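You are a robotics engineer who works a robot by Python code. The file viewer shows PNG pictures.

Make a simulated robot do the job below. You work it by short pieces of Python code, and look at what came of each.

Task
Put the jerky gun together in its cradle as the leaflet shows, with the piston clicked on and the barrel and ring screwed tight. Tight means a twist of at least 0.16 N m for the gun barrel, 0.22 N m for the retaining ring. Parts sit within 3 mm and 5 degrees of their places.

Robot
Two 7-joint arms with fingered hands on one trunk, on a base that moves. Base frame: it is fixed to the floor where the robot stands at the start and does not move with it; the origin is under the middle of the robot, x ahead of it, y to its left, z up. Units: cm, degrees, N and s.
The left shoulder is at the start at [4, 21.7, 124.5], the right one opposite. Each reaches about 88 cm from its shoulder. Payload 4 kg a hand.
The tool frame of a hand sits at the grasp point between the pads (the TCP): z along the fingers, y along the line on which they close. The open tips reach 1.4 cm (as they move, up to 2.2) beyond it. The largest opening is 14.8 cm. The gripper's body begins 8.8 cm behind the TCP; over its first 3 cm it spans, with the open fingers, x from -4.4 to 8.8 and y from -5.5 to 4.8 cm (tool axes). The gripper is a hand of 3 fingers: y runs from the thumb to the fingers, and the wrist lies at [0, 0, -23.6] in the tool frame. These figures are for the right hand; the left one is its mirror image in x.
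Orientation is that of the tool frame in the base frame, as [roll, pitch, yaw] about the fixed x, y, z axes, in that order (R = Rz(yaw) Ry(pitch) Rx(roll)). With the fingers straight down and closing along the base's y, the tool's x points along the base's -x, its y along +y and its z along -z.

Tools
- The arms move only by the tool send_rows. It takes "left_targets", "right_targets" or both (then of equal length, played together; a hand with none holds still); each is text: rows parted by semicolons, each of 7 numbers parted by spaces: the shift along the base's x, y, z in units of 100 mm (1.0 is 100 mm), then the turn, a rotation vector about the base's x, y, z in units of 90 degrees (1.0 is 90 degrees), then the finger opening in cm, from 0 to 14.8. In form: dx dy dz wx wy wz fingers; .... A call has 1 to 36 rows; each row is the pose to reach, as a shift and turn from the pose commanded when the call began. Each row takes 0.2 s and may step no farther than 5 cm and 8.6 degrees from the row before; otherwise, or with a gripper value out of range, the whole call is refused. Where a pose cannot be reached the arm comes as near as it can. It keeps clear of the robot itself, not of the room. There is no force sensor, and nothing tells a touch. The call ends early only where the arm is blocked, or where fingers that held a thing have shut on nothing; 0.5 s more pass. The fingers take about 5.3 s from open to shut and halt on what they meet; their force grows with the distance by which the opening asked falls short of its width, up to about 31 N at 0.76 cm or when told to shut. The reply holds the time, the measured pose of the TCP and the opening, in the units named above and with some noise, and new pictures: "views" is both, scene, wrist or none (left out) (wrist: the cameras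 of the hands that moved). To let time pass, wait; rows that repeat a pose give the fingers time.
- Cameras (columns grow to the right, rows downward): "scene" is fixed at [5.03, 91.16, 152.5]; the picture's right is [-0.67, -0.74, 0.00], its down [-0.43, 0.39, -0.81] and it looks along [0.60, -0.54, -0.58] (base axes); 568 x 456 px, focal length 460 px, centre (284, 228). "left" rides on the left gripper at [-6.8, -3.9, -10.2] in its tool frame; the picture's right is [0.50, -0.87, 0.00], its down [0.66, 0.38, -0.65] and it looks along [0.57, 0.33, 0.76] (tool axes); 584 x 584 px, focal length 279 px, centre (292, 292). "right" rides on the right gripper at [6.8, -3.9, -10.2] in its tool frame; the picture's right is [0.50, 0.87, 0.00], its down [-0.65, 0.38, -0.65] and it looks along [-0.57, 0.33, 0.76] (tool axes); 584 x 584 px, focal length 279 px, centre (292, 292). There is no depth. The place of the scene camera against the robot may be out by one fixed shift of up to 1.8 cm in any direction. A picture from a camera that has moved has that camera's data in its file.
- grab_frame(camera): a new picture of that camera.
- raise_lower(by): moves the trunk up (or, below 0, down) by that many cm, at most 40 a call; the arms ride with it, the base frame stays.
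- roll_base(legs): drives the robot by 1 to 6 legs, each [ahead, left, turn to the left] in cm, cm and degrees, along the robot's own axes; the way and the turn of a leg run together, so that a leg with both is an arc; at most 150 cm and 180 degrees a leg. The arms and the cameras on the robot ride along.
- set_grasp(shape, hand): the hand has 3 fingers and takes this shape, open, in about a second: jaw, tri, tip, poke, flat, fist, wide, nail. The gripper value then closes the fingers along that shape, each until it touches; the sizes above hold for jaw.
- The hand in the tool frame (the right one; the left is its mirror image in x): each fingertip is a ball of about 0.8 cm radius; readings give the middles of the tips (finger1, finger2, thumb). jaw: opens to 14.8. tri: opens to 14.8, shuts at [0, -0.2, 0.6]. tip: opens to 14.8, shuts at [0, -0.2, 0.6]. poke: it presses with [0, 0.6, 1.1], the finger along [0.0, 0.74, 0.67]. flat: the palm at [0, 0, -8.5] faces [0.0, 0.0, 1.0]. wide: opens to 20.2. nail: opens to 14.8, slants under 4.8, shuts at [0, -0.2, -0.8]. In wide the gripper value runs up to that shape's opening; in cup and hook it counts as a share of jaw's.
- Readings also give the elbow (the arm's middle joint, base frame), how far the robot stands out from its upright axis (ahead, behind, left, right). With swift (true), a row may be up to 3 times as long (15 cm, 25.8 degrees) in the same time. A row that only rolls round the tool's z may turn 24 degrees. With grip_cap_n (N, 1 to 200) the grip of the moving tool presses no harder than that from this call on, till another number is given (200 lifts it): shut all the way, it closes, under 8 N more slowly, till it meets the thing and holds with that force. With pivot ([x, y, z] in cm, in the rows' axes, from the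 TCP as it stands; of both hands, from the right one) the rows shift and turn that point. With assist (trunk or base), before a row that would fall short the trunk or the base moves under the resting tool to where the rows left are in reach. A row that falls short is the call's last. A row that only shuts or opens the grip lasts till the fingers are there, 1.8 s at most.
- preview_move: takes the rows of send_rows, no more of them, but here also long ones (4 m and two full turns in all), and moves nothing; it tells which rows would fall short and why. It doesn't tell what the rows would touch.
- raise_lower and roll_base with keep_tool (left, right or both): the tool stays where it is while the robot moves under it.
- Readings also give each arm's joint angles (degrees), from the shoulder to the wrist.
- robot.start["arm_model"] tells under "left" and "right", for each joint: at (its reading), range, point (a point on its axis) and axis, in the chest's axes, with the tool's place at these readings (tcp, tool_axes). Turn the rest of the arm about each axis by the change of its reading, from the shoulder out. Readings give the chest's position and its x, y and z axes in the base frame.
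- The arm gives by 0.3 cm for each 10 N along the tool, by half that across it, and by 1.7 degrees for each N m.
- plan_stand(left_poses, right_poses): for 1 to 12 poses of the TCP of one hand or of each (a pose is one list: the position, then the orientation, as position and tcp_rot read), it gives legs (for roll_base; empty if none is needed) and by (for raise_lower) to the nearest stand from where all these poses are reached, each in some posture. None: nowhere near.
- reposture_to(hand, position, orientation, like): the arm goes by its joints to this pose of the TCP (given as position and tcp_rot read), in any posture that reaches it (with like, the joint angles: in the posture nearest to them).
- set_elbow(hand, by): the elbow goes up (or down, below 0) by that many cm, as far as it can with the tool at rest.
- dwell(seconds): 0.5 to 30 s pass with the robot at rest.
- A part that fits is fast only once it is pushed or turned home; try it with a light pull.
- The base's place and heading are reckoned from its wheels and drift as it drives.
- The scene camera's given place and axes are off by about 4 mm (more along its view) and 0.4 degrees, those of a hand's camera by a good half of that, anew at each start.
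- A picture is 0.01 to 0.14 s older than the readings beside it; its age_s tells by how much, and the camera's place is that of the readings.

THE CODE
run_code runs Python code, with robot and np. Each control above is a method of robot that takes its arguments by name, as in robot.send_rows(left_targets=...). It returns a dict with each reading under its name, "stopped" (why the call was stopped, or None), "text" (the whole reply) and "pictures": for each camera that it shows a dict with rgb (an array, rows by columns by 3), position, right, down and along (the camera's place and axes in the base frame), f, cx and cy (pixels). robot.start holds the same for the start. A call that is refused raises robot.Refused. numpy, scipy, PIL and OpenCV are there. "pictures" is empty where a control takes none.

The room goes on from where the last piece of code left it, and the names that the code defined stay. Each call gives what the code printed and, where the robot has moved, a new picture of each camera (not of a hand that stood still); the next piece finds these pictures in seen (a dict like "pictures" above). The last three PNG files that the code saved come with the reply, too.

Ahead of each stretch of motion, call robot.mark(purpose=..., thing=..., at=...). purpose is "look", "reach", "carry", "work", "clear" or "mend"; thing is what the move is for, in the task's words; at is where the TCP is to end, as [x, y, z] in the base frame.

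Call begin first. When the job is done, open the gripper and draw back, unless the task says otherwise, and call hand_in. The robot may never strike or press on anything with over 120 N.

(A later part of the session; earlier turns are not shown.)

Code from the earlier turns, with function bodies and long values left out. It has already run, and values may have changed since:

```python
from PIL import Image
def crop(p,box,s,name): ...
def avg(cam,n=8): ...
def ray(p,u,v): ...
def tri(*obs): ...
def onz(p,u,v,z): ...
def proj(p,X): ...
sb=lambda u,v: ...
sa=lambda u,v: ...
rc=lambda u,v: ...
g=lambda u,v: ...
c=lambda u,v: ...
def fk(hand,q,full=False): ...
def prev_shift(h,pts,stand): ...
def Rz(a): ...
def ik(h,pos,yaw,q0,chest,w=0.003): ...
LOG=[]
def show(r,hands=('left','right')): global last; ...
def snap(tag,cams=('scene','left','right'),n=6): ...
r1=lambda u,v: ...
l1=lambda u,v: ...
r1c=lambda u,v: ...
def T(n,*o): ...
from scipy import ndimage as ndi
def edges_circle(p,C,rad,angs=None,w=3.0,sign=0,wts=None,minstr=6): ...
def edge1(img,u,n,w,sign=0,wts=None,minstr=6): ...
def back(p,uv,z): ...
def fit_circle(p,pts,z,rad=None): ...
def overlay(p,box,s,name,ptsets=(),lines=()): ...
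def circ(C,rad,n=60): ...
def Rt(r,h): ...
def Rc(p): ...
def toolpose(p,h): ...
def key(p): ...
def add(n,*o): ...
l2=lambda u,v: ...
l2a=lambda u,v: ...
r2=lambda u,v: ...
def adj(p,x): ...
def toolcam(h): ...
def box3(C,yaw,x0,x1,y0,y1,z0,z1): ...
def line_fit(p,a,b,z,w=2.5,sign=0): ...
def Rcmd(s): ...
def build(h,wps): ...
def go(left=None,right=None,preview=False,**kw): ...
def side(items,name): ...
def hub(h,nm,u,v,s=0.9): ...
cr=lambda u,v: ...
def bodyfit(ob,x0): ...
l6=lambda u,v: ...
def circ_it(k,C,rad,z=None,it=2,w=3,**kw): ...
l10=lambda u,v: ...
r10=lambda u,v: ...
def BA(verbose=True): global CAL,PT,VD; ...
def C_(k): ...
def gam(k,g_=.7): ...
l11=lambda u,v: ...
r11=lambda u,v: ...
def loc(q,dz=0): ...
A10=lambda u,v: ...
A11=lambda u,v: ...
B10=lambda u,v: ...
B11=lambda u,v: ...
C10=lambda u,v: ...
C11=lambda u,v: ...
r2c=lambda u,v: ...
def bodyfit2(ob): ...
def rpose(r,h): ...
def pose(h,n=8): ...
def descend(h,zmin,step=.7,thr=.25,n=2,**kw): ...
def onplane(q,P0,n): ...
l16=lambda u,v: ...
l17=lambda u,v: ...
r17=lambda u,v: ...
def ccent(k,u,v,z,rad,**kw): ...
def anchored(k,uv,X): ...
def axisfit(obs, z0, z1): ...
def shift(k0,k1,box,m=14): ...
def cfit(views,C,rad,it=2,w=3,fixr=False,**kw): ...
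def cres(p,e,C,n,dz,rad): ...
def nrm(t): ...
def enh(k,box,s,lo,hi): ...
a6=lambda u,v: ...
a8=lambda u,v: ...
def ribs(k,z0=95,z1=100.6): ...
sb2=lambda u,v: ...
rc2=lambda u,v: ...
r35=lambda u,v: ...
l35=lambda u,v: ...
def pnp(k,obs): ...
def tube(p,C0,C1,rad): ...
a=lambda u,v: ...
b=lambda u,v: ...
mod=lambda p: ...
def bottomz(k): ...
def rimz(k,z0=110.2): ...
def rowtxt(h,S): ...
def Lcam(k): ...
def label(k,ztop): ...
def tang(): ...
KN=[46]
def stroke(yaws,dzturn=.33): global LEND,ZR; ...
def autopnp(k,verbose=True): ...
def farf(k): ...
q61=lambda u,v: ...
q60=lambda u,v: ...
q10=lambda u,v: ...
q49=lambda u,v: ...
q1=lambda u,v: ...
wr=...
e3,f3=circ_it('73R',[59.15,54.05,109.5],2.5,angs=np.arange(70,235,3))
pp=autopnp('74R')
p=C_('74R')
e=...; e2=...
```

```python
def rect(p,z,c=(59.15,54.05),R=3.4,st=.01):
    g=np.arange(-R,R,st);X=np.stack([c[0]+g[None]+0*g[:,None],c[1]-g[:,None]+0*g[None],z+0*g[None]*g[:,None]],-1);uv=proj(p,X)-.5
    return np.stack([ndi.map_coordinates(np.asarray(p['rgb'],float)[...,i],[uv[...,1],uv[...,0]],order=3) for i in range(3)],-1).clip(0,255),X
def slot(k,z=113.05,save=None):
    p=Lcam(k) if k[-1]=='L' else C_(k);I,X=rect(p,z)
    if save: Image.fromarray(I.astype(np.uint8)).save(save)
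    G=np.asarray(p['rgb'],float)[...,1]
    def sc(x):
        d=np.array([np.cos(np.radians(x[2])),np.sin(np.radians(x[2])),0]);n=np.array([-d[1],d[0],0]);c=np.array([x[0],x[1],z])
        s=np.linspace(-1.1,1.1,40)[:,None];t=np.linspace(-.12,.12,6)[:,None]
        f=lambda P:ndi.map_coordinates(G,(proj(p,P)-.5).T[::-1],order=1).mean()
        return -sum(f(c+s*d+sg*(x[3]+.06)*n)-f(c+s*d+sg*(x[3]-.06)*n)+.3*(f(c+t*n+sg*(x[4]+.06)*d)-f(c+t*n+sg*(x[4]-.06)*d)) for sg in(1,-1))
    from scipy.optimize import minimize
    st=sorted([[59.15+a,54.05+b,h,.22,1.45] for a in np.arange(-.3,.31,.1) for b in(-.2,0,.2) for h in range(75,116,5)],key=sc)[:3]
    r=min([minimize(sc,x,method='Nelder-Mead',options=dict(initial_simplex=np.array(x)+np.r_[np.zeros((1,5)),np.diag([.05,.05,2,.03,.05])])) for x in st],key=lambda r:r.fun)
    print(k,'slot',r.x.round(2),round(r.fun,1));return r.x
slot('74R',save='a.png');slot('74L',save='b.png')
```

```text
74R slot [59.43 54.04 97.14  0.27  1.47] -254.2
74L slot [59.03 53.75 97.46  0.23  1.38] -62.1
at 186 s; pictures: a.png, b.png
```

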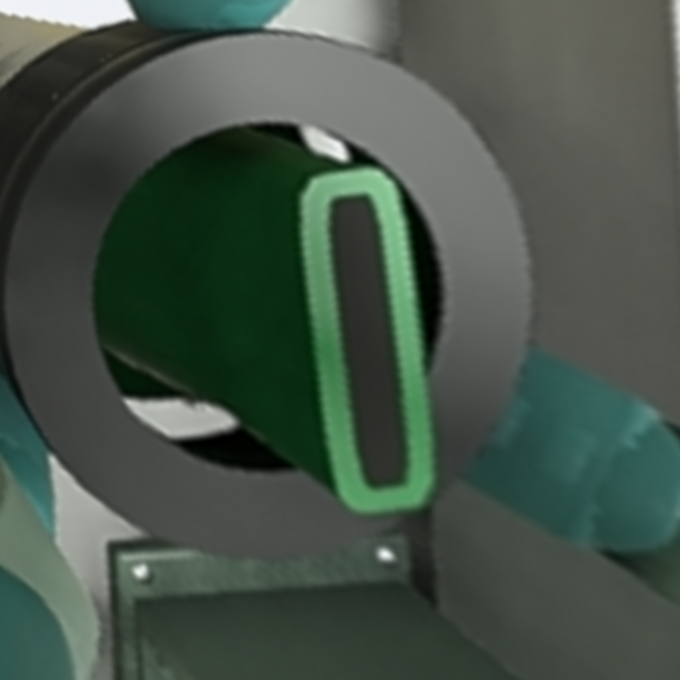

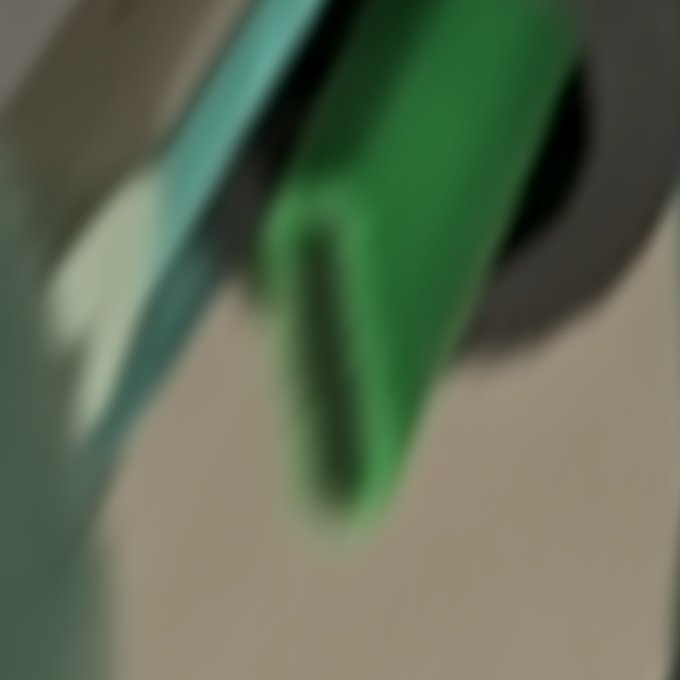

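```python
for z in (111.0,110.7,110.45):
    go(right=[dict(z=z,n=2 if z>110.9 else 1)]);p_,t_,y_=pose('right')
    if p_[2]-z>.24: break
snap('75',('left','right'))
pp=autopnp('75R');slot('75R',113.3)
print(shift('74R','75R',(225,205,355,245)))
zt=pp[0][2]+.3
e,f=circ_it('75R',[59.2,54.05,zt],2.97,angs=np.arange(0,360,4),it=3);print(f)
side([('75L',(290,300,480,490),4),('75R',(150,170,450,470),2.53)],'a.png')
```

```text
t 186.9 stopped None
right [59.15, 54.05, 111.17] [180.0, 0.3, 121.9] w 5.48 q [114.1, -12.3, -98.0, 84.3, -94.3, 95.9, -148.2] tips [[2.97, 1.78, 0.63], [-3.04, 1.63, 0.45], [0.0, -3.51, 0.5]]
right 2 at [ 59.151  54.144 111.124] tilt [-0.2  -0.15] yaw 301.90 | err [-0.059 -0.096  0.124] [-0.3  -0.05] -0.10
t 187.5 stopped None
right [59.11, 54.07, 110.8] [180.0, 0.3, 121.9] w 5.48 q [113.8, -12.4, -98.2, 84.5, -94.4, 95.7, -147.9] tips [[2.97, 1.78, 0.63], [-3.04, 1.63, 0.45], [0.0, -3.51, 0.5]]
right 2 at [ 59.169  54.139 110.833] tilt [-0.26 -0.16] yaw 301.85 | err [-0.041 -0.101  0.133] [-0.36 -0.06] -0.15
t 188.0 stopped None
right [59.08, 54.06, 110.77] [180.0, 0.3, 121.9] w 5.48 q [113.6, -12.3, -98.3, 84.6, -94.6, 95.4, -147.7] tips [[2.97, 1.78, 0.63], [-3.04, 1.63, 0.45], [0.0, -3.51, 0.5]]
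right 2 at [ 59.124  54.127 110.702] tilt [-0.21 -0.18] yaw 301.88 | err [-0.086 -0.113  0.252] [-0.31 -0.08] -0.12
['screwA', 'screwB', 'screwD', 'knob']
75R pnp [-0.05 -0.03  0.07  0.   -0.09 -0.  ] [-0.  -0.   0.3 -0.2 -0.  -0.1 -0.4  0.2]
75R [ 59.16  54.12 110.56] [-0.22 -0.16] yaw 301.80
75R slot [59.1  54.18 98.92  0.26  1.44] -164.5
(-0.06, -0.14, 0.98)
(array([59.199, 54.071,  2.99 ]), 0.015, 81)
at 188 s; pictures: scene, right, a.png
```

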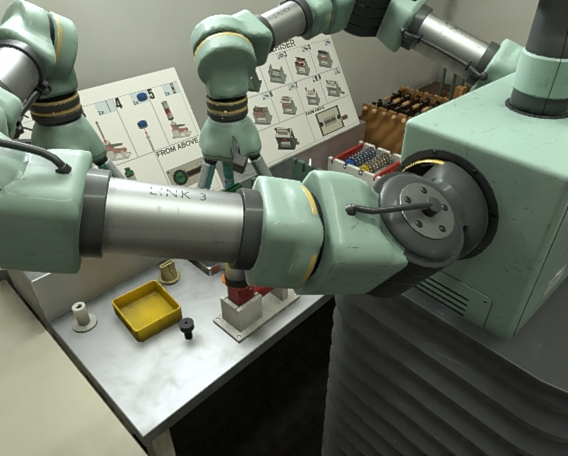

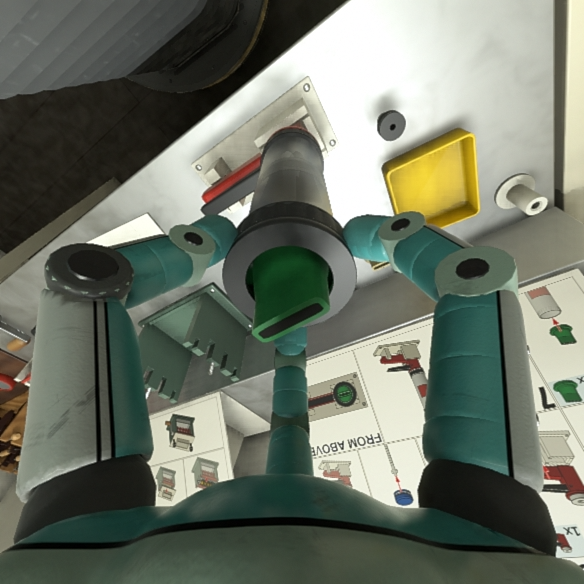

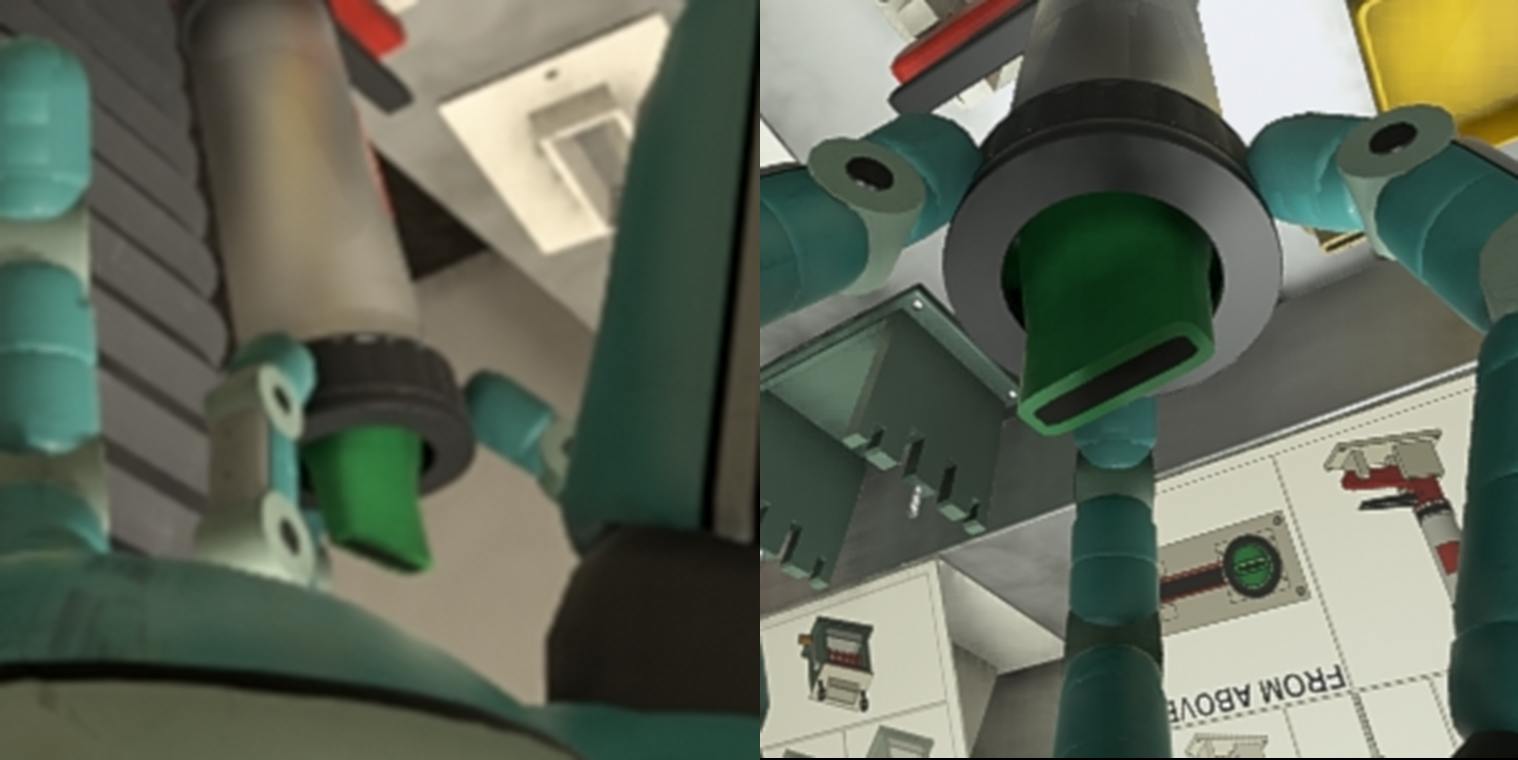

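```python
def slot2(k,z=113.3,save=None):
    p=Lcam(k) if k[-1]=='L' else C_(k);I,X=rect(p,z,R=2.4)
    g=(I[...,1]-I[...,0]);g=ndi.gaussian_filter(g,1)
    from scipy.optimize import minimize
    # slot = hole enclosed by green
    m=g>14;lab,n=ndi.label(ndi.binary_fill_holes(m)&~m)
    c=[(np.hypot(*(np.array(ndi.center_of_mass(lab==i))-240)),i) for i in range(1,n+1) if (lab==i).sum()>4000]
    if not c: print(k,'no slot');return
    h=lab==min(c)[1];ring=ndi.binary_dilation(h,iterations=14)&~ndi.binary_dilation(h,iterations=9)
    ref=ndi.gaussian_filter(g*ring,10)/np.maximum(ndi.gaussian_filter(ring*1.,10),1e-6);g0=np.median(g[ndi.binary_erosion(h,iterations=6)])
    w=ndi.binary_dilation(h,iterations=9)&((g-g0)<.5*(ref-g0));P=X[w][:,:2];mm=P.mean(0);ev,E=np.linalg.eigh(np.cov(P.T));d=E[:,1]
    a=np.degrees(np.arctan2(d[1],d[0]))%180
    if save: J=I.copy();J[w&~ndi.binary_erosion(w)]=[255,0,0];Image.fromarray(J.astype(np.uint8)).save(save)
    print(k,'slot',mm.round(2),'heading %.2f'%a,np.sqrt(ev*12).round(2));return a
slot2('74R',save='a.png');slot2('75R',save='b.png');slot2('74L');slot2('75L')
```

```text
74R slot [59.22 54.16] heading 97.21 [0.46 2.7 ]
75R slot [59.1  54.19] heading 99.14 [0.48 2.74]
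74L no slot
75L no slot
at 188 s; pictures: a.png, b.png
```

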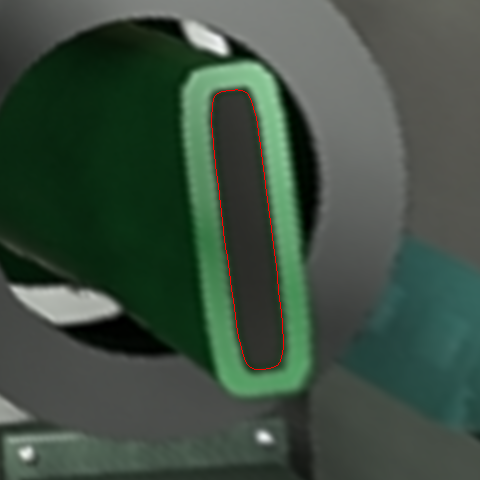

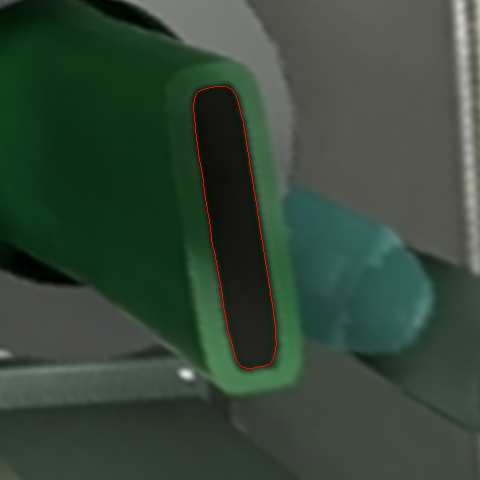

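```python
robot.mark(purpose='work',thing='retaining ring',at=[59.15,54.05,110.3])
KN[0]=76
def chk():
    p,t,y=pose('right');k=str(KN[0]);KN[0]+=1;snap(k,('left','right'),n=4)
    try: a=slot2(k+'R')
    except Exception as ex: a=None;print(ex)
    print(k,'farf',farf(k+'R'),'tang',tang());return k,p,y,a
go(right=[dict(p=[59.21,54.2,110.3],yaw=285,n=2),dict(p=[59.23,54.18,110.2],yaw=182,n=9)])
k,p_,y_,a_=chk()
side([(k+'L',(290,300,480,490),4),(k+'R',(150,170,450,470),2.53)],'a.png')
```

```text
t 190.8 stopped None
right [59.03, 54.18, 110.51] [179.9, 0.0, 2.1] w 5.58 q [111.9, -12.2, -96.7, 84.6, -97.3, 97.6, -28.2] tips [[2.97, 1.78, 0.63], [-3.04, 1.63, 0.45], [0.0, -3.51, 0.5]]
right 2 at [ 59.078  54.178 110.471] tilt [-0.09  0.02] yaw 182.15 | err [-0.152 -0.002  0.271] [-0.19  0.12] 0.15
76R slot [59.22 54.2 ] heading 99.30 [0.48 2.75]
76 farf [290.16, 288.57] tang [1.2 2.1 0.2]
at 191 s; pictures: scene, right, a.png
```

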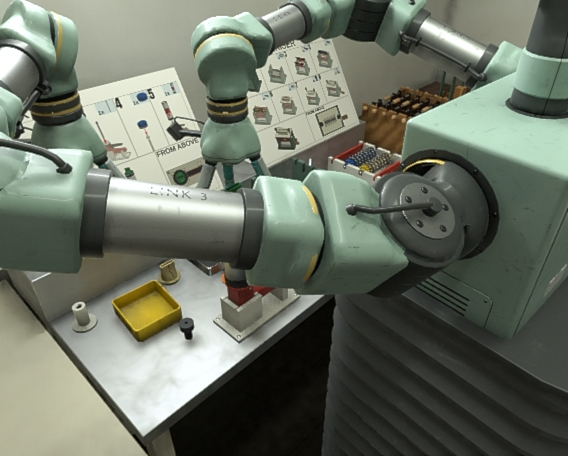

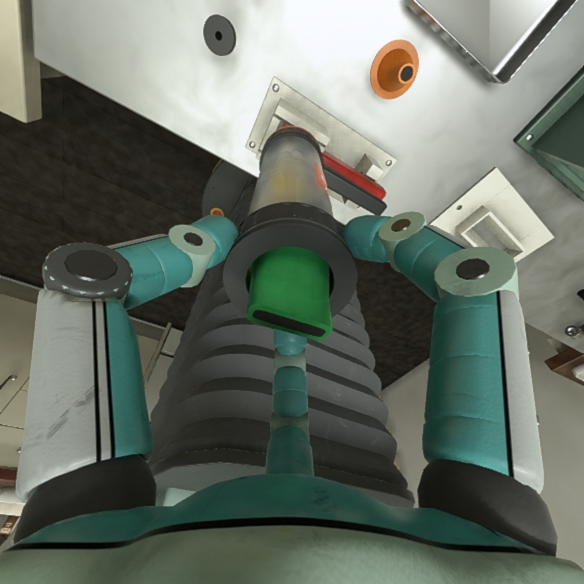

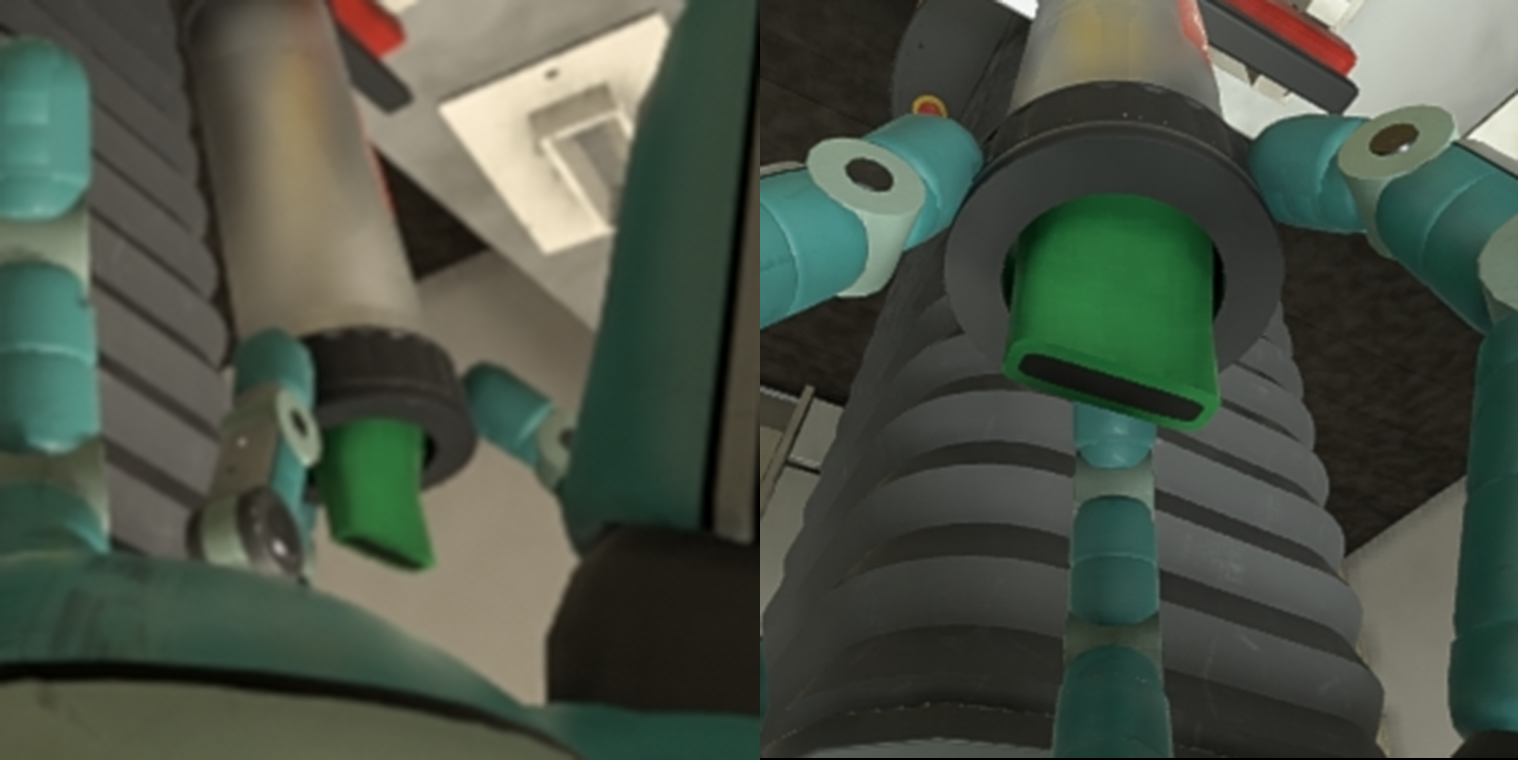

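```python
go(right=[dict(p=[59.25,54.18,110.05],yaw=-16,n=13)])
k,p_,y_,a_=chk()
side([(k+'L',(290,300,480,490),4),(k+'R',(150,170,450,470),2.53)],'a.png')
for r in LOG[-32:]:
    print(round(r['time'],1) if 'time' in r else '',np.round(r['right_position'],2) if 'right_position' in r else list(r.keys()),r.get('right_tcp_rot'),r.get('right_fingertips'))
```

```text
t 194.1 stopped None
right [59.23, 54.1, 110.24] [-180.0, 0.3, 164.1] w 5.5 q [102.4, -11.8, -86.4, 85.1, -115.2, 112.4, 166.7] tips [[3.02, 1.84, 0.59], [-3.04, 1.63, 0.45], [0.0, -3.51, 0.5]]
right 2 at [ 59.227  54.176 110.331] tilt [-0.05 -0.3 ] yaw -15.96 | err [-0.023 -0.004  0.281] [-0.15 -0.2 ] 0.04
77R slot [59.36 54.32] heading 99.07 [0.48 2.81]
77 farf [291.1, 288.63] tang [1.7 2.1 0.2]
 [ 59.14  54.12 107.48] [179.9, 0.2, 164.2] [[2.65, 1.5, 0.6], [-2.68, 1.62, 0.56], [0.1, -2.94, 0.55]]
 [ 59.17  54.12 107.52] [179.9, -0.3, 124.1] [[2.54, 1.47, 0.48], [-2.72, 1.53, 0.55], [0.1, -2.94, 0.55]]
 [ 59.17  54.15 107.45] [-179.9, -0.4, 44.0] [[2.57, 1.62, 0.53], [-2.72, 1.53, 0.55], [0.1, -2.94, 0.55]]
 [ 59.27  54.15 107.42] [-179.8, -0.1, -15.8] [[2.57, 1.62, 0.53], [-2.67, 1.62, 0.49], [0.09, -2.99, 0.48]]
 [ 59.25  54.12 107.37] [-179.8, 0.3, -66.1] [[2.57, 1.62, 0.53], [-2.67, 1.62, 0.49], [0.09, -2.99, 0.48]]
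 [ 59.3   53.99 107.3 ] [179.7, 0.2, -115.9] [[2.57, 1.62, 0.53], [-2.67, 1.62, 0.49], [0.09, -2.99, 0.48]]
 [ 59.26  54.01 107.27] [179.9, 0.1, -155.8] [[2.57, 1.62, 0.53], [-2.75, 1.47, 0.5], [0.09, -2.99, 0.48]]
 [ 59.14  54.07 107.3 ] [179.8, 0.2, 164.0] [[2.57, 1.62, 0.53], [-2.75, 1.47, 0.5], [0.09, -2.99, 0.48]]
 [ 59.17  54.02 107.26] [179.9, 0.0, 123.9] [[2.63, 1.46, 0.5], [-2.63, 1.51, 0.51], [0.09, -2.99, 0.48]]
 [ 59.16  54.09 107.26] [179.6, -0.2, 91.9] [[2.63, 1.46, 0.5], [-2.66, 1.62, 0.56], [0.09, -2.99, 0.48]]
 [ 59.12  54.11 107.11] [179.8, -0.4, 60.2] [[2.6, 1.6, 0.46], [-2.66, 1.62, 0.56], [0.09, -2.99, 0.48]]
 [ 59.14  54.12 107.08] [-179.9, -0.1, 28.0] [[2.6, 1.6, 0.46], [-2.66, 1.62, 0.56], [0.09, -2.99, 0.48]]
 [ 59.22  54.03 107.17] [-179.6, -0.2, -3.7] [[2.6, 1.6, 0.46], [-2.59, 1.76, 0.42], [0.09, -2.99, 0.48]]
 [ 59.08  54.19 107.08] [-179.8, -0.1, -16.9] [[2.53, 1.42, 0.43], [-2.53, 1.84, 0.51], [0.09, -2.99, 0.48]]
 [ 59.28  53.99 112.3 ] [-179.7, 0.1, -17.8] [[3.36, 2.03, 0.53], [-3.43, 2.07, 0.52], [0.0, -3.92, 0.49]]
 [69.74 38.03 89.02] [179.9, -0.2, -1.5] [[1.91, 1.0, 0.6], [-1.86, 0.98, 0.62], [-0.05, -2.27, 0.56]]
 [69.94 38.1  86.68] [179.9, -0.2, -1.5] [[1.46, 0.75, 0.53], [-1.52, 0.93, 0.57], [0.0, -1.87, 0.57]]
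 [69.87 37.93 86.46] [179.9, -0.1, -1.5] [[1.0, 0.5, 0.3], [-1.14, 0.56, 0.4], [-0.01, -1.4, 0.46]]
 [69.69 38.12 89.37] [179.9, -0.2, -1.5] [[0.95, 0.53, 0.32], [-1.14, 0.56, 0.4], [-0.01, -1.4, 0.46]]
 [ 59.24  53.25 114.67] [-180.0, 0.2, -56.1] [[1.03, 0.48, 0.3], [-1.14, 0.56, 0.4], [-0.01, -1.4, 0.46]]
 [ 59.27  52.88 113.33] [-179.9, 0.1, -54.4] [[1.05, 0.5, 0.48], [-1.03, 0.57, 0.43], [-0.01, -1.4, 0.46]]
 [ 59.31  52.79 113.  ] [-179.9, 0.1, -54.4] [[1.05, 0.5, 0.48], [-1.03, 0.57, 0.43], [-0.01, -1.4, 0.46]]
 [ 59.3   52.9  116.59] [-179.9, 0.1, -54.4] [[2.5, 1.4, 0.68], [-2.57, 1.34, 0.63], [0.0, -2.85, 0.67]]
 [66.24  5.32 86.26] [-180.0, 0.1, 29.8] [[3.84, 2.21, 0.63], [-3.78, 2.23, 0.64], [0.06, -4.46, 0.58]]
 [66.18  5.57 83.69] [-180.0, 0.1, 29.8] [[3.04, 1.7, 0.49], [-3.04, 1.63, 0.45], [0.0, -3.51, 0.5]]
 [ 59.27  53.87 115.82] [180.0, 0.3, 121.9] [[2.88, 1.72, 0.55], [-3.04, 1.63, 0.45], [0.0, -3.51, 0.5]]
 [ 59.06  53.97 111.86] [180.0, 0.3, 121.9] [[2.97, 1.78, 0.63], [-3.04, 1.63, 0.45], [0.0, -3.51, 0.5]]
 [ 59.15  54.05 111.17] [180.0, 0.3, 121.9] [[2.97, 1.78, 0.63], [-3.04, 1.63, 0.45], [0.0, -3.51, 0.5]]
 [ 59.11  54.07 110.8 ] [180.0, 0.3, 121.9] [[2.97, 1.78, 0.63], [-3.04, 1.63, 0.45], [0.0, -3.51, 0.5]]
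 [ 59.08  54.06 110.77] [180.0, 0.3, 121.9] [[2.97, 1.78, 0.63], [-3.04, 1.63, 0.45], [0.0, -3.51, 0.5]]
 [ 59.03  54.18 110.51] [179.9, 0.0, 2.1] [[2.97, 1.78, 0.63], [-3.04, 1.63, 0.45], [0.0, -3.51, 0.5]]
 [ 59.23  54.1  110.24] [-180.0, 0.3, 164.1] [[3.02, 1.84, 0.59], [-3.04, 1.63, 0.45], [0.0, -3.51, 0.5]]
at 194 s; pictures: scene, right, a.png
```

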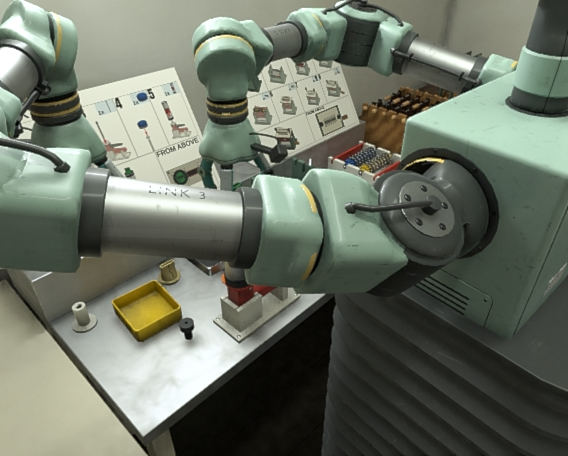

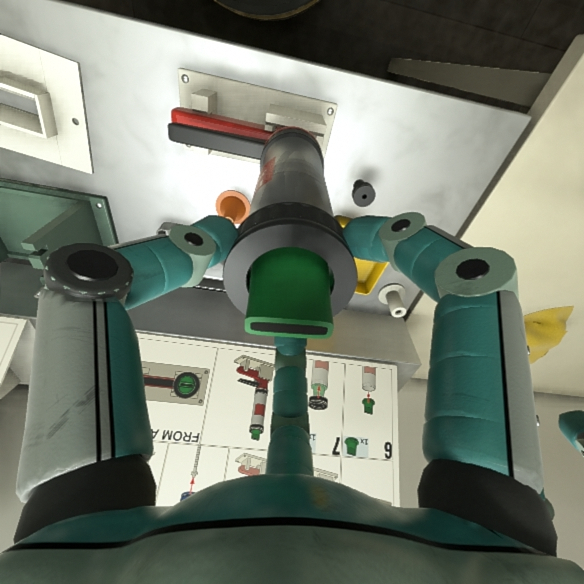

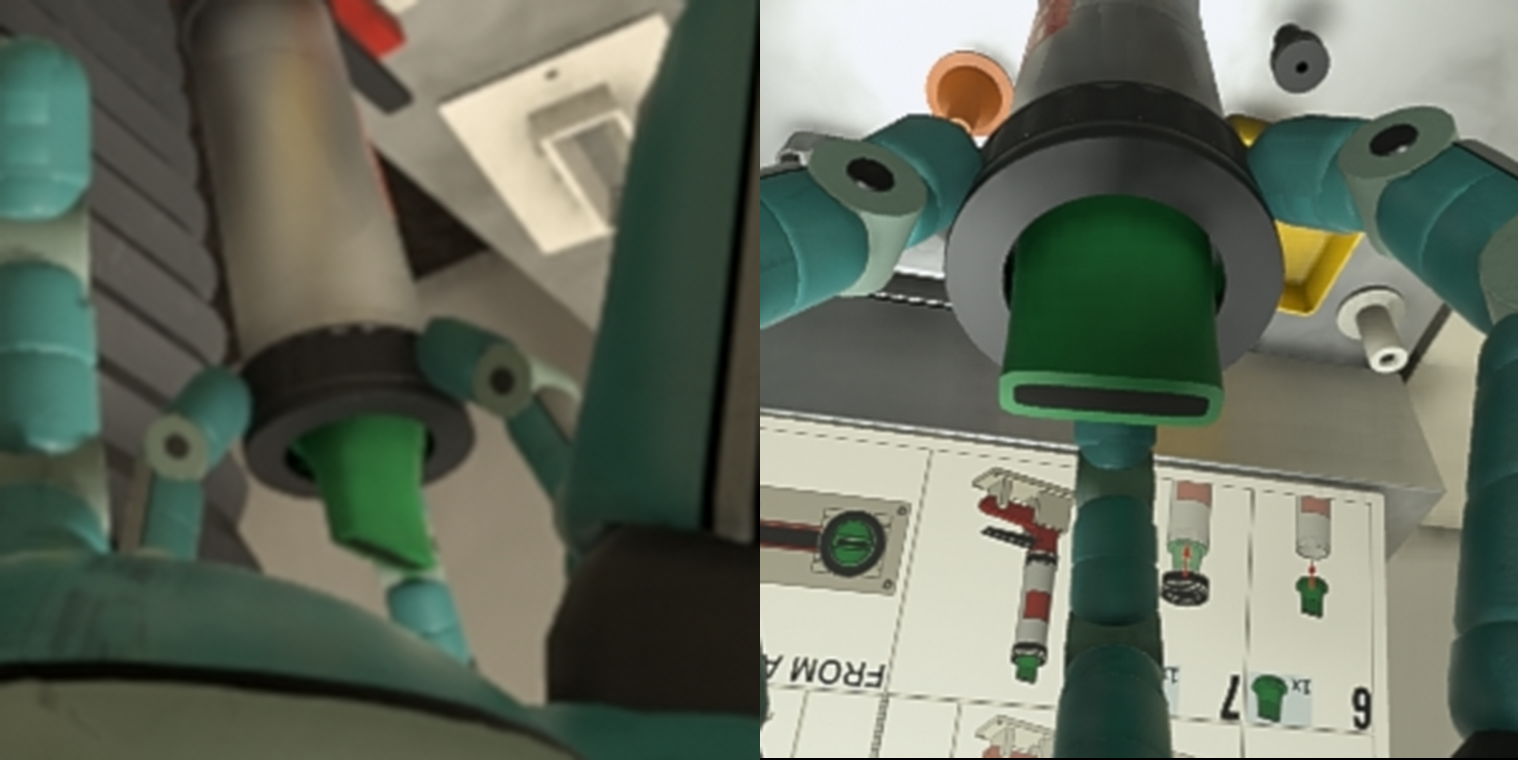

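```python
pp=autopnp('77R');slot2('77R');p=C_('77R')
print('plate',line_fit(p,(186,69),(330,100),82.2),'trigger',line_fit(p,(176,139),(255,155.5),91.5))
robot.mark(purpose='mend',thing='flat nozzle',at=[59.6,54.25,112.85])
wl=[dict(w=7.1,n=1),dict(p=[59.3,54.2,112.75],yaw=72,n=4),dict(p=[59.66,54.36,112.75],yaw=279.2,w=5.4,n=9),dict(w=2.6,n=1)]
go(right=wl,preview=True)
go(right=wl,grip_cap_n=9)
k,p_,y_,a_=chk();autopnp(k+'R');slot2(k+'R',save='b.png')
side([(k+'L',(290,300,480,490),4),(k+'R',(150,130,450,430),2.53)],'a.png')
```

```text
['screwA', 'screwB', 'knob']
77R pnp [-0.04 -0.09  0.05  0.09 -0.07 -0.01] [-0.1 -0.1  0.3  0.  -0.5 -0.2]
77R [ 59.19  54.18 110.32] [-0.09 -0.24] yaw 343.94
77R slot [59.22 54.22] heading 99.12 [0.47 2.76]
plate (array([55.419, 49.251]), np.float64(4.16), 0.056, 25) trigger (array([60.263, 46.554]), np.float64(0.0), 0.0, 1)
15 rows every row is in reach
right fingertips at the last pose, as now bent (base frame): [[60.8, 57.4, 112.2], [61.7, 51.5, 112.3], [56.1, 53.6, 112.3]]
Traceback (most recent call last):
  File "code101", line 6, in <module>
    go(right=wl,grip_cap_n=9)
    ~~^^^^^^^^^^^^^^^^^^^^^^^
  File "code16", line 29, in go
    r=robot.send_rows(**a,**kw)
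Refused: row 2 steps farther than a row can; nothing moved
at 194 s; pictures: scene
```

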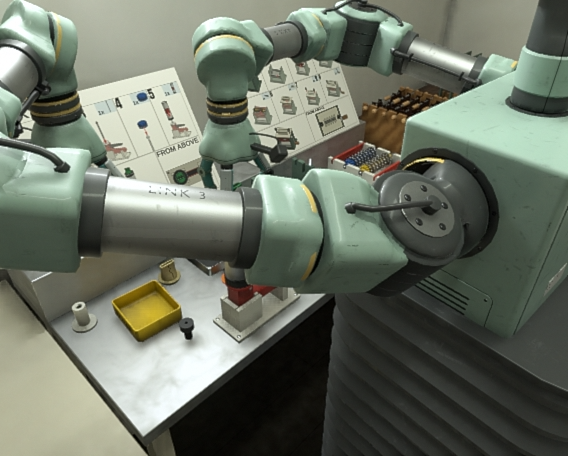

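```python
wl=[dict(w=7.1,n=1),dict(p=[59.3,54.2,111.6],yaw=-8,n=1),dict(p=[59.66,54.36,112.75],yaw=0,n=1),dict(yaw=279.2,w=5.4,n=12),dict(w=2.6,n=1)]
go(right=wl,grip_cap_n=9)
k,p_,y_,a_=chk();autopnp(k+'R');slot2(k+'R',save='b.png')
side([(k+'L',(290,300,480,490),4),(k+'R',(150,130,450,430),2.53)],'a.png')
```

```text
t 199.9 stopped None
right [59.49, 54.19, 112.83] [179.8, 0.1, 99.0] w 2.64 q [115.6, -12.4, -97.2, 82.3, -93.5, 97.9, -127.8] tips [[1.75, 1.01, 0.64], [-1.81, 0.97, 0.54], [-0.03, -2.12, 0.62]]
right 2 at [ 59.524  54.3   112.879] tilt [-0.08 -0.21] yaw 278.94 | err [-0.136 -0.06   0.129] [-0.18 -0.11] -0.26
78R slot [59.29 54.3 ] heading 98.37 [0.48 2.75]
78 farf [287.38, 287.63] tang [ 0.3  2.1 -0.6]
['screwA', 'screwB', 'screwD', 'knob']
78R pnp [-0.07  0.03  0.13 -0.14 -0.1  -0.04] [ 0.   0.   0.4 -0.3 -0.  -0.  -0.5  0.2]
78R [ 59.57  54.25 112.86] [-0.27 -0.22] yaw 278.85
78R slot [59.27 54.19] heading 98.40 [0.48 2.73]
at 200 s; pictures: scene, right, b.png, a.png
```

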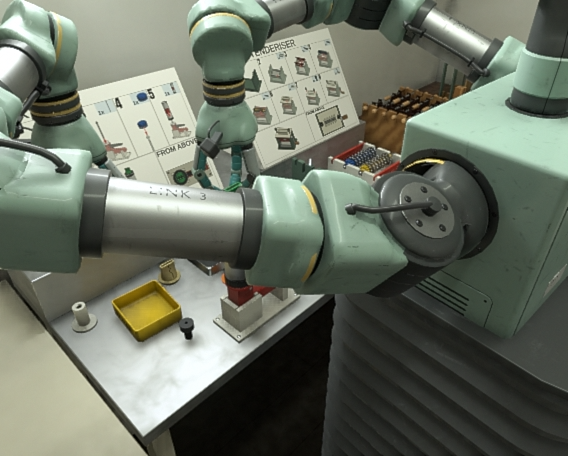

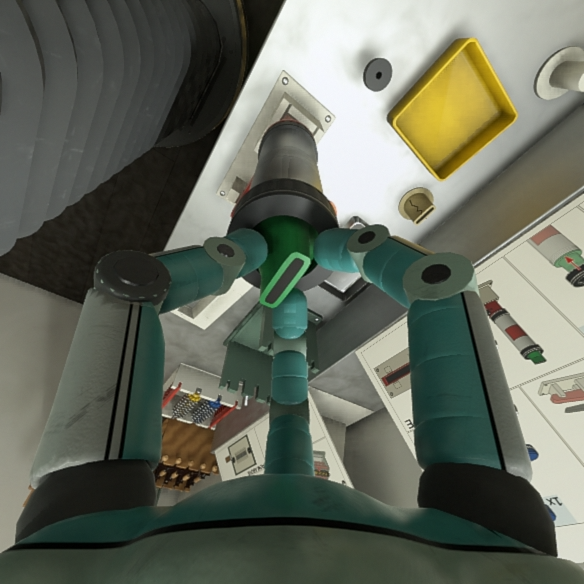

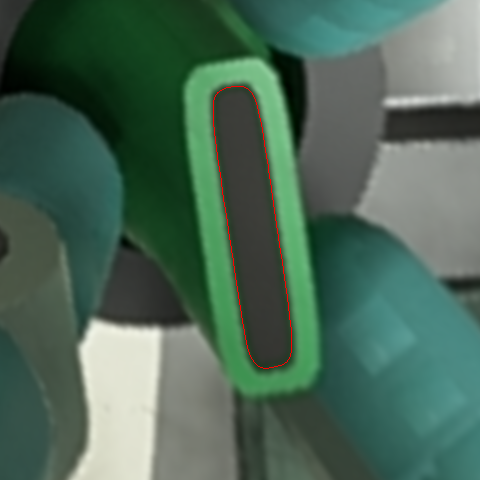

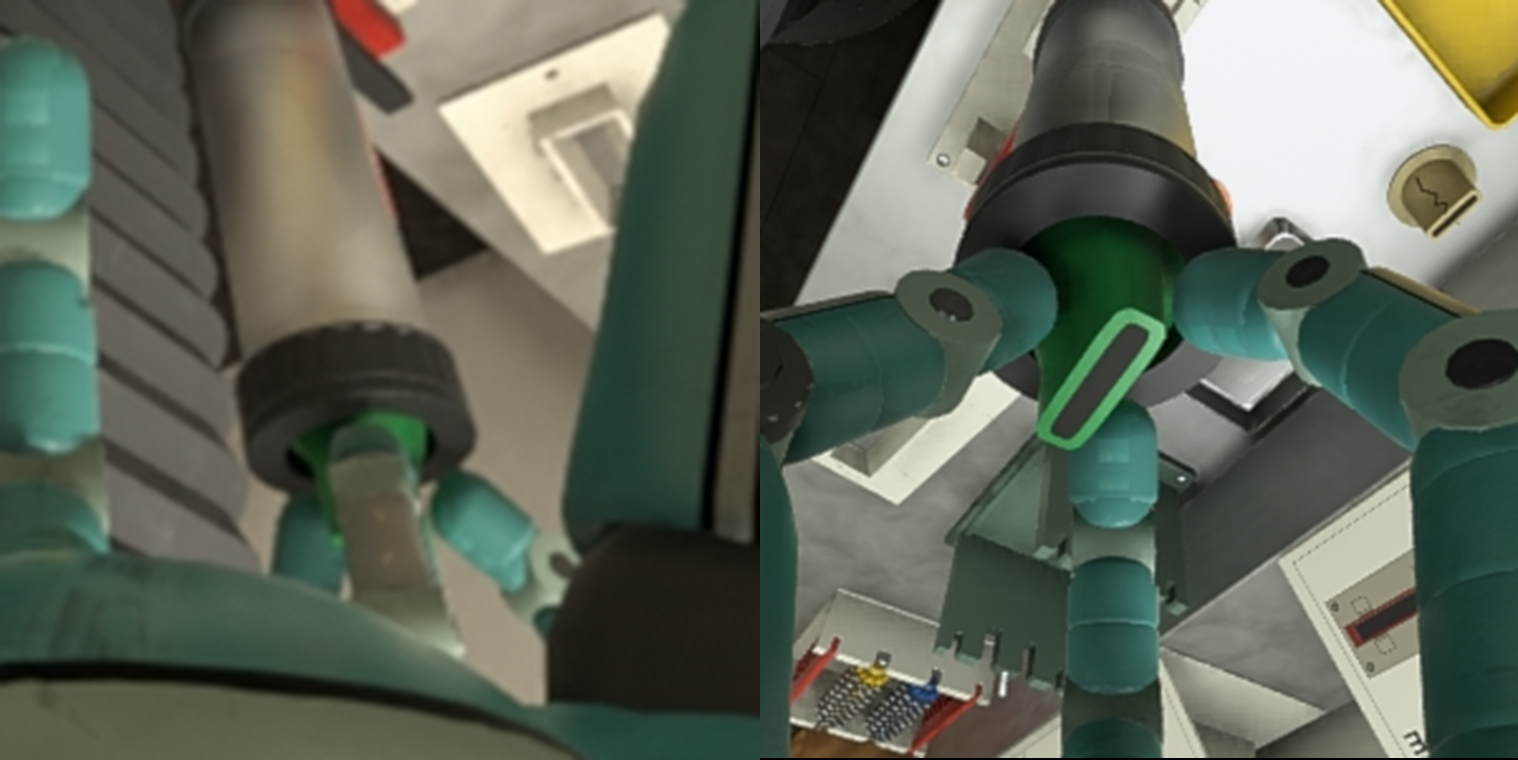

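```python
go(right=[dict(w=1.3,n=1),dict(n=1)],grip_cap_n=4)
k,p_,y_,a_=chk();autopnp(k+'R');slot2(k+'R',save='b.png')
side([(k+'L',(290,300,480,490),4),(k+'R',(150,130,450,430),2.53)],'a.png')
```

```text
t 201.1 stopped None
right [59.48, 54.19, 112.83] [179.8, 0.1, 99.0] w 1.61 q [115.6, -12.4, -97.2, 82.3, -93.5, 97.9, -127.8] tips [[1.38, 0.82, 0.54], [-1.29, 0.89, 0.54], [-0.05, -1.51, 0.67]]
right 2 at [ 59.519  54.3   112.879] tilt [-0.08 -0.21] yaw 278.94 | err [-0.141 -0.06   0.129] [-0.18 -0.11] -0.26
79R slot [59.28 54.24] heading 98.19 [0.49 2.74]
79 farf [288.5, 288.79] tang [ 1.  -4.3 -1.7]
['screwA', 'screwB', 'screwD', 'knob']
79R pnp [-0.07  0.02  0.13 -0.14 -0.09 -0.06] [ 0.   0.1  0.4 -0.2 -0.  -0.1 -0.5  0.2]
79R [ 59.56  54.26 112.86] [-0.26 -0.21] yaw 278.87
79R slot [59.26 54.13] heading 98.24 [0.48 2.73]
at 201 s; pictures: scene, right, b.png, a.png
```

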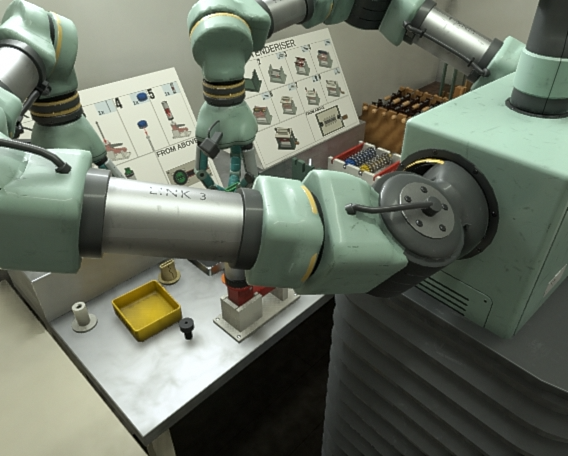

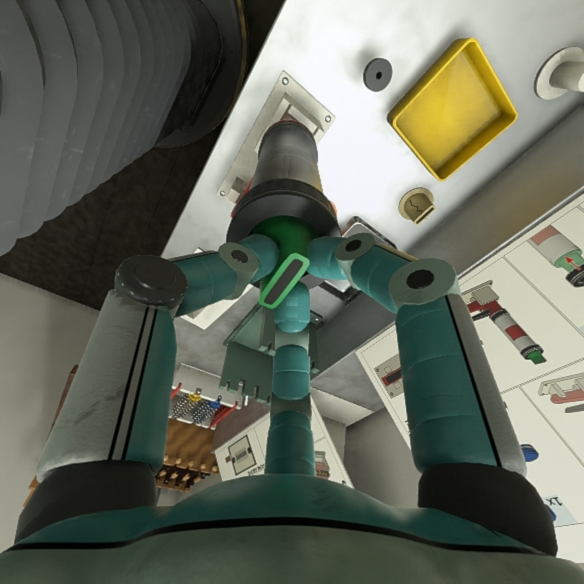

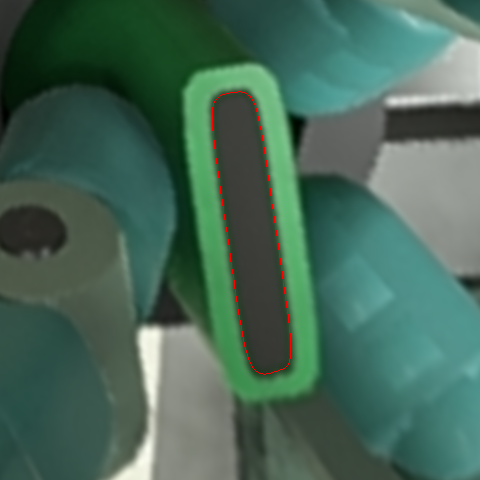

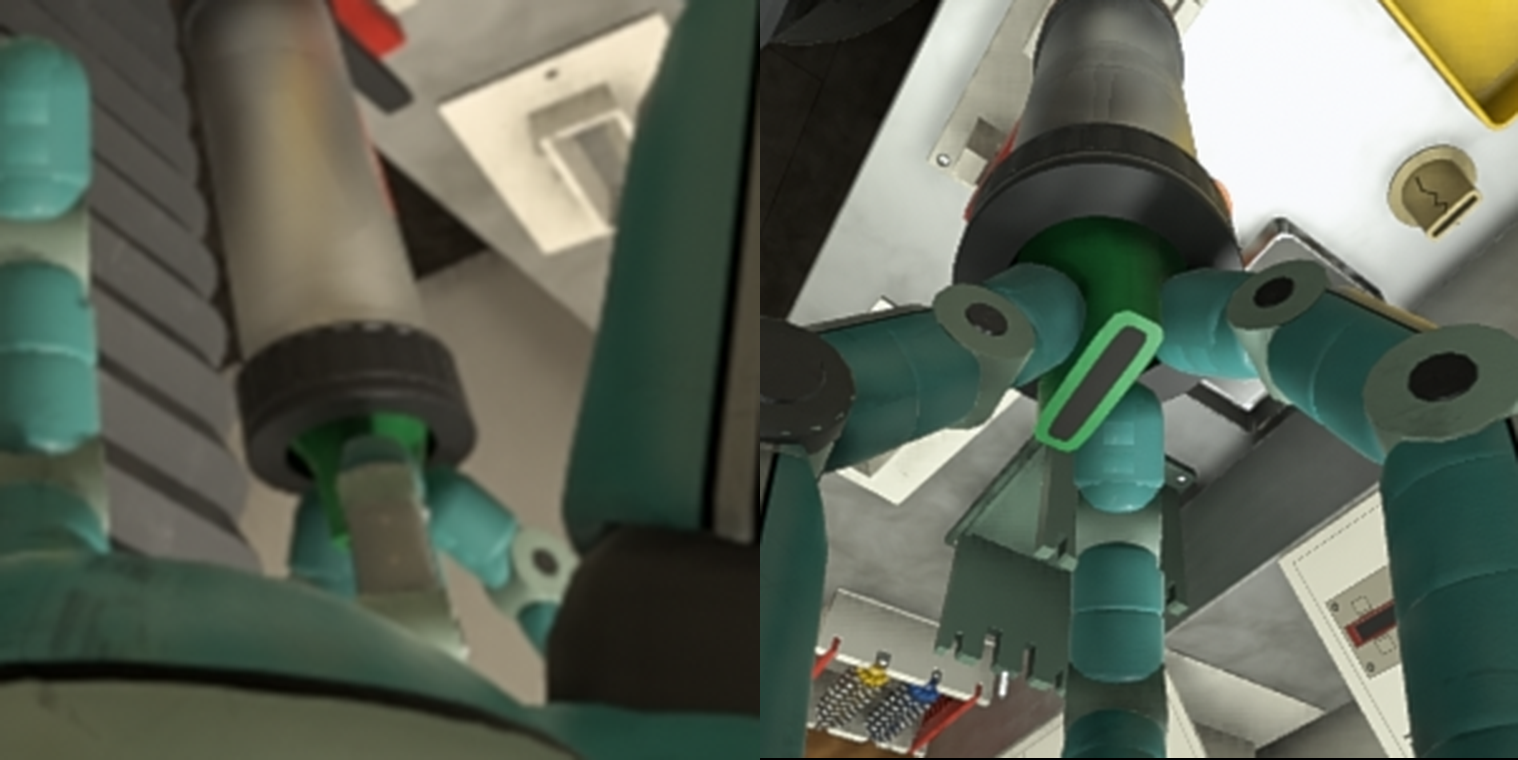

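```python
go(right=[dict(d=[0,-.03,0],yaw=274.2,n=2)])
k,p_,y_,a_=chk();autopnp(k+'R');slot2(k+'R',save='b.png')
```

```text
t 201.9 stopped None
right [59.53, 54.15, 112.81] [179.9, 0.3, 94.4] w 1.57 q [115.5, -12.4, -97.3, 82.2, -93.5, 98.1, -123.6] tips [[1.38, 0.82, 0.54], [-1.29, 0.89, 0.54], [-0.05, -1.51, 0.67]]
right 2 at [ 59.612  54.217 112.826] tilt [-0.28 -0.14] yaw 274.48 | err [-0.048 -0.113  0.076] [-0.38 -0.04] 0.28
80R slot [59.37 54.2 ] heading 94.42 [0.49 2.73]
80 farf [289.38, 288.62] tang [ 1.  -4.3 -1.7]
['screwA', 'screwB', 'screwD', 'knob']
80R pnp [-0.08 -0.02  0.08 -0.03 -0.1  -0.11] [-0.   0.   0.3 -0.1 -0.  -0.2 -0.4  0.2]
80R [ 59.63  54.19 112.78] [-0.37 -0.06] yaw 274.57
80R slot [59.28 54.15] heading 94.47 [0.48 2.72]
at 202 s; pictures: scene, right, b.png
```

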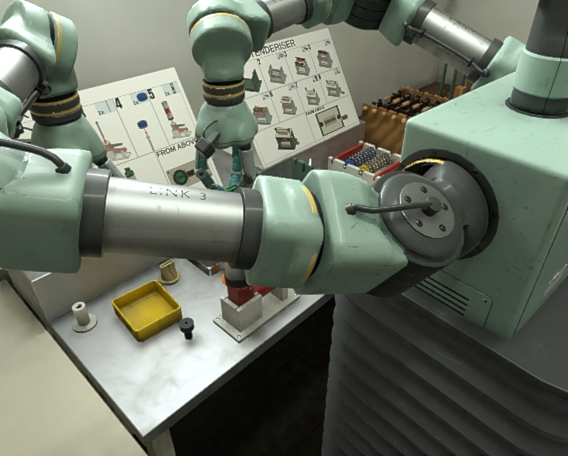

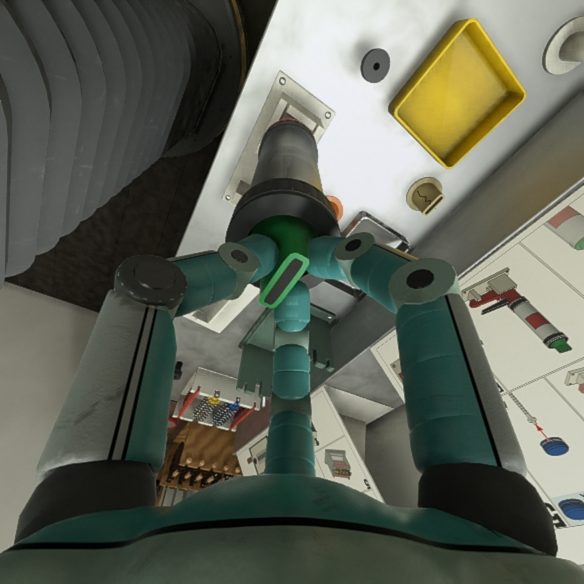

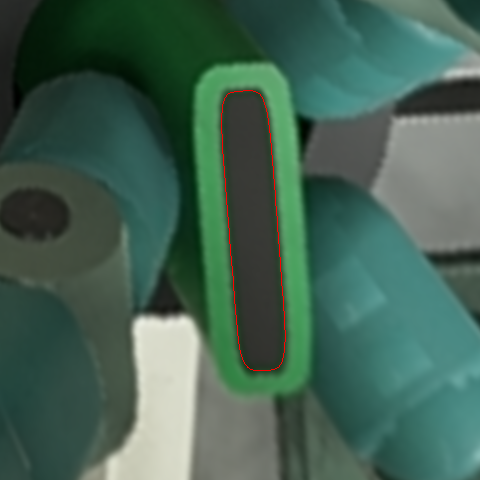

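```python
robot.mark(purpose='reach',thing='retaining ring',at=[59.15,54.12,110.3])
go(right=[dict(w=7.1,n=1),dict(p=[59.24,54.24,112.2],yaw=282,n=1),dict(p=[59.24,54.24,110.2],yaw=304,n=3),dict(w=5.1,n=1),dict(n=1)],grip_cap_n=12)
k,p_,y_,a_=chk()
side([(k+'L',(290,300,480,490),4),(k+'R',(150,170,450,470),2.53)],'a.png')
```

```text
t 205.7 stopped None
right [59.13, 54.12, 110.22] [179.9, 0.0, 123.8] w 5.47 q [113.4, -12.4, -98.9, 85.0, -94.3, 94.4, -149.1] tips [[3.0, 1.73, 0.54], [-2.97, 1.79, 0.47], [0.0, -3.46, 0.51]]
right 2 at [ 59.148  54.101 110.25 ] tilt [ 0.   -0.07] yaw 303.81 | err [-0.092 -0.139  0.05 ] [-0.1   0.03] -0.19
81R slot [59.41 54.08] heading 94.55 [0.49 2.8 ]
81 farf [289.69, 288.56] tang [ 0.3 -0.8  0.2]
at 206 s; pictures: scene, right, a.png
```

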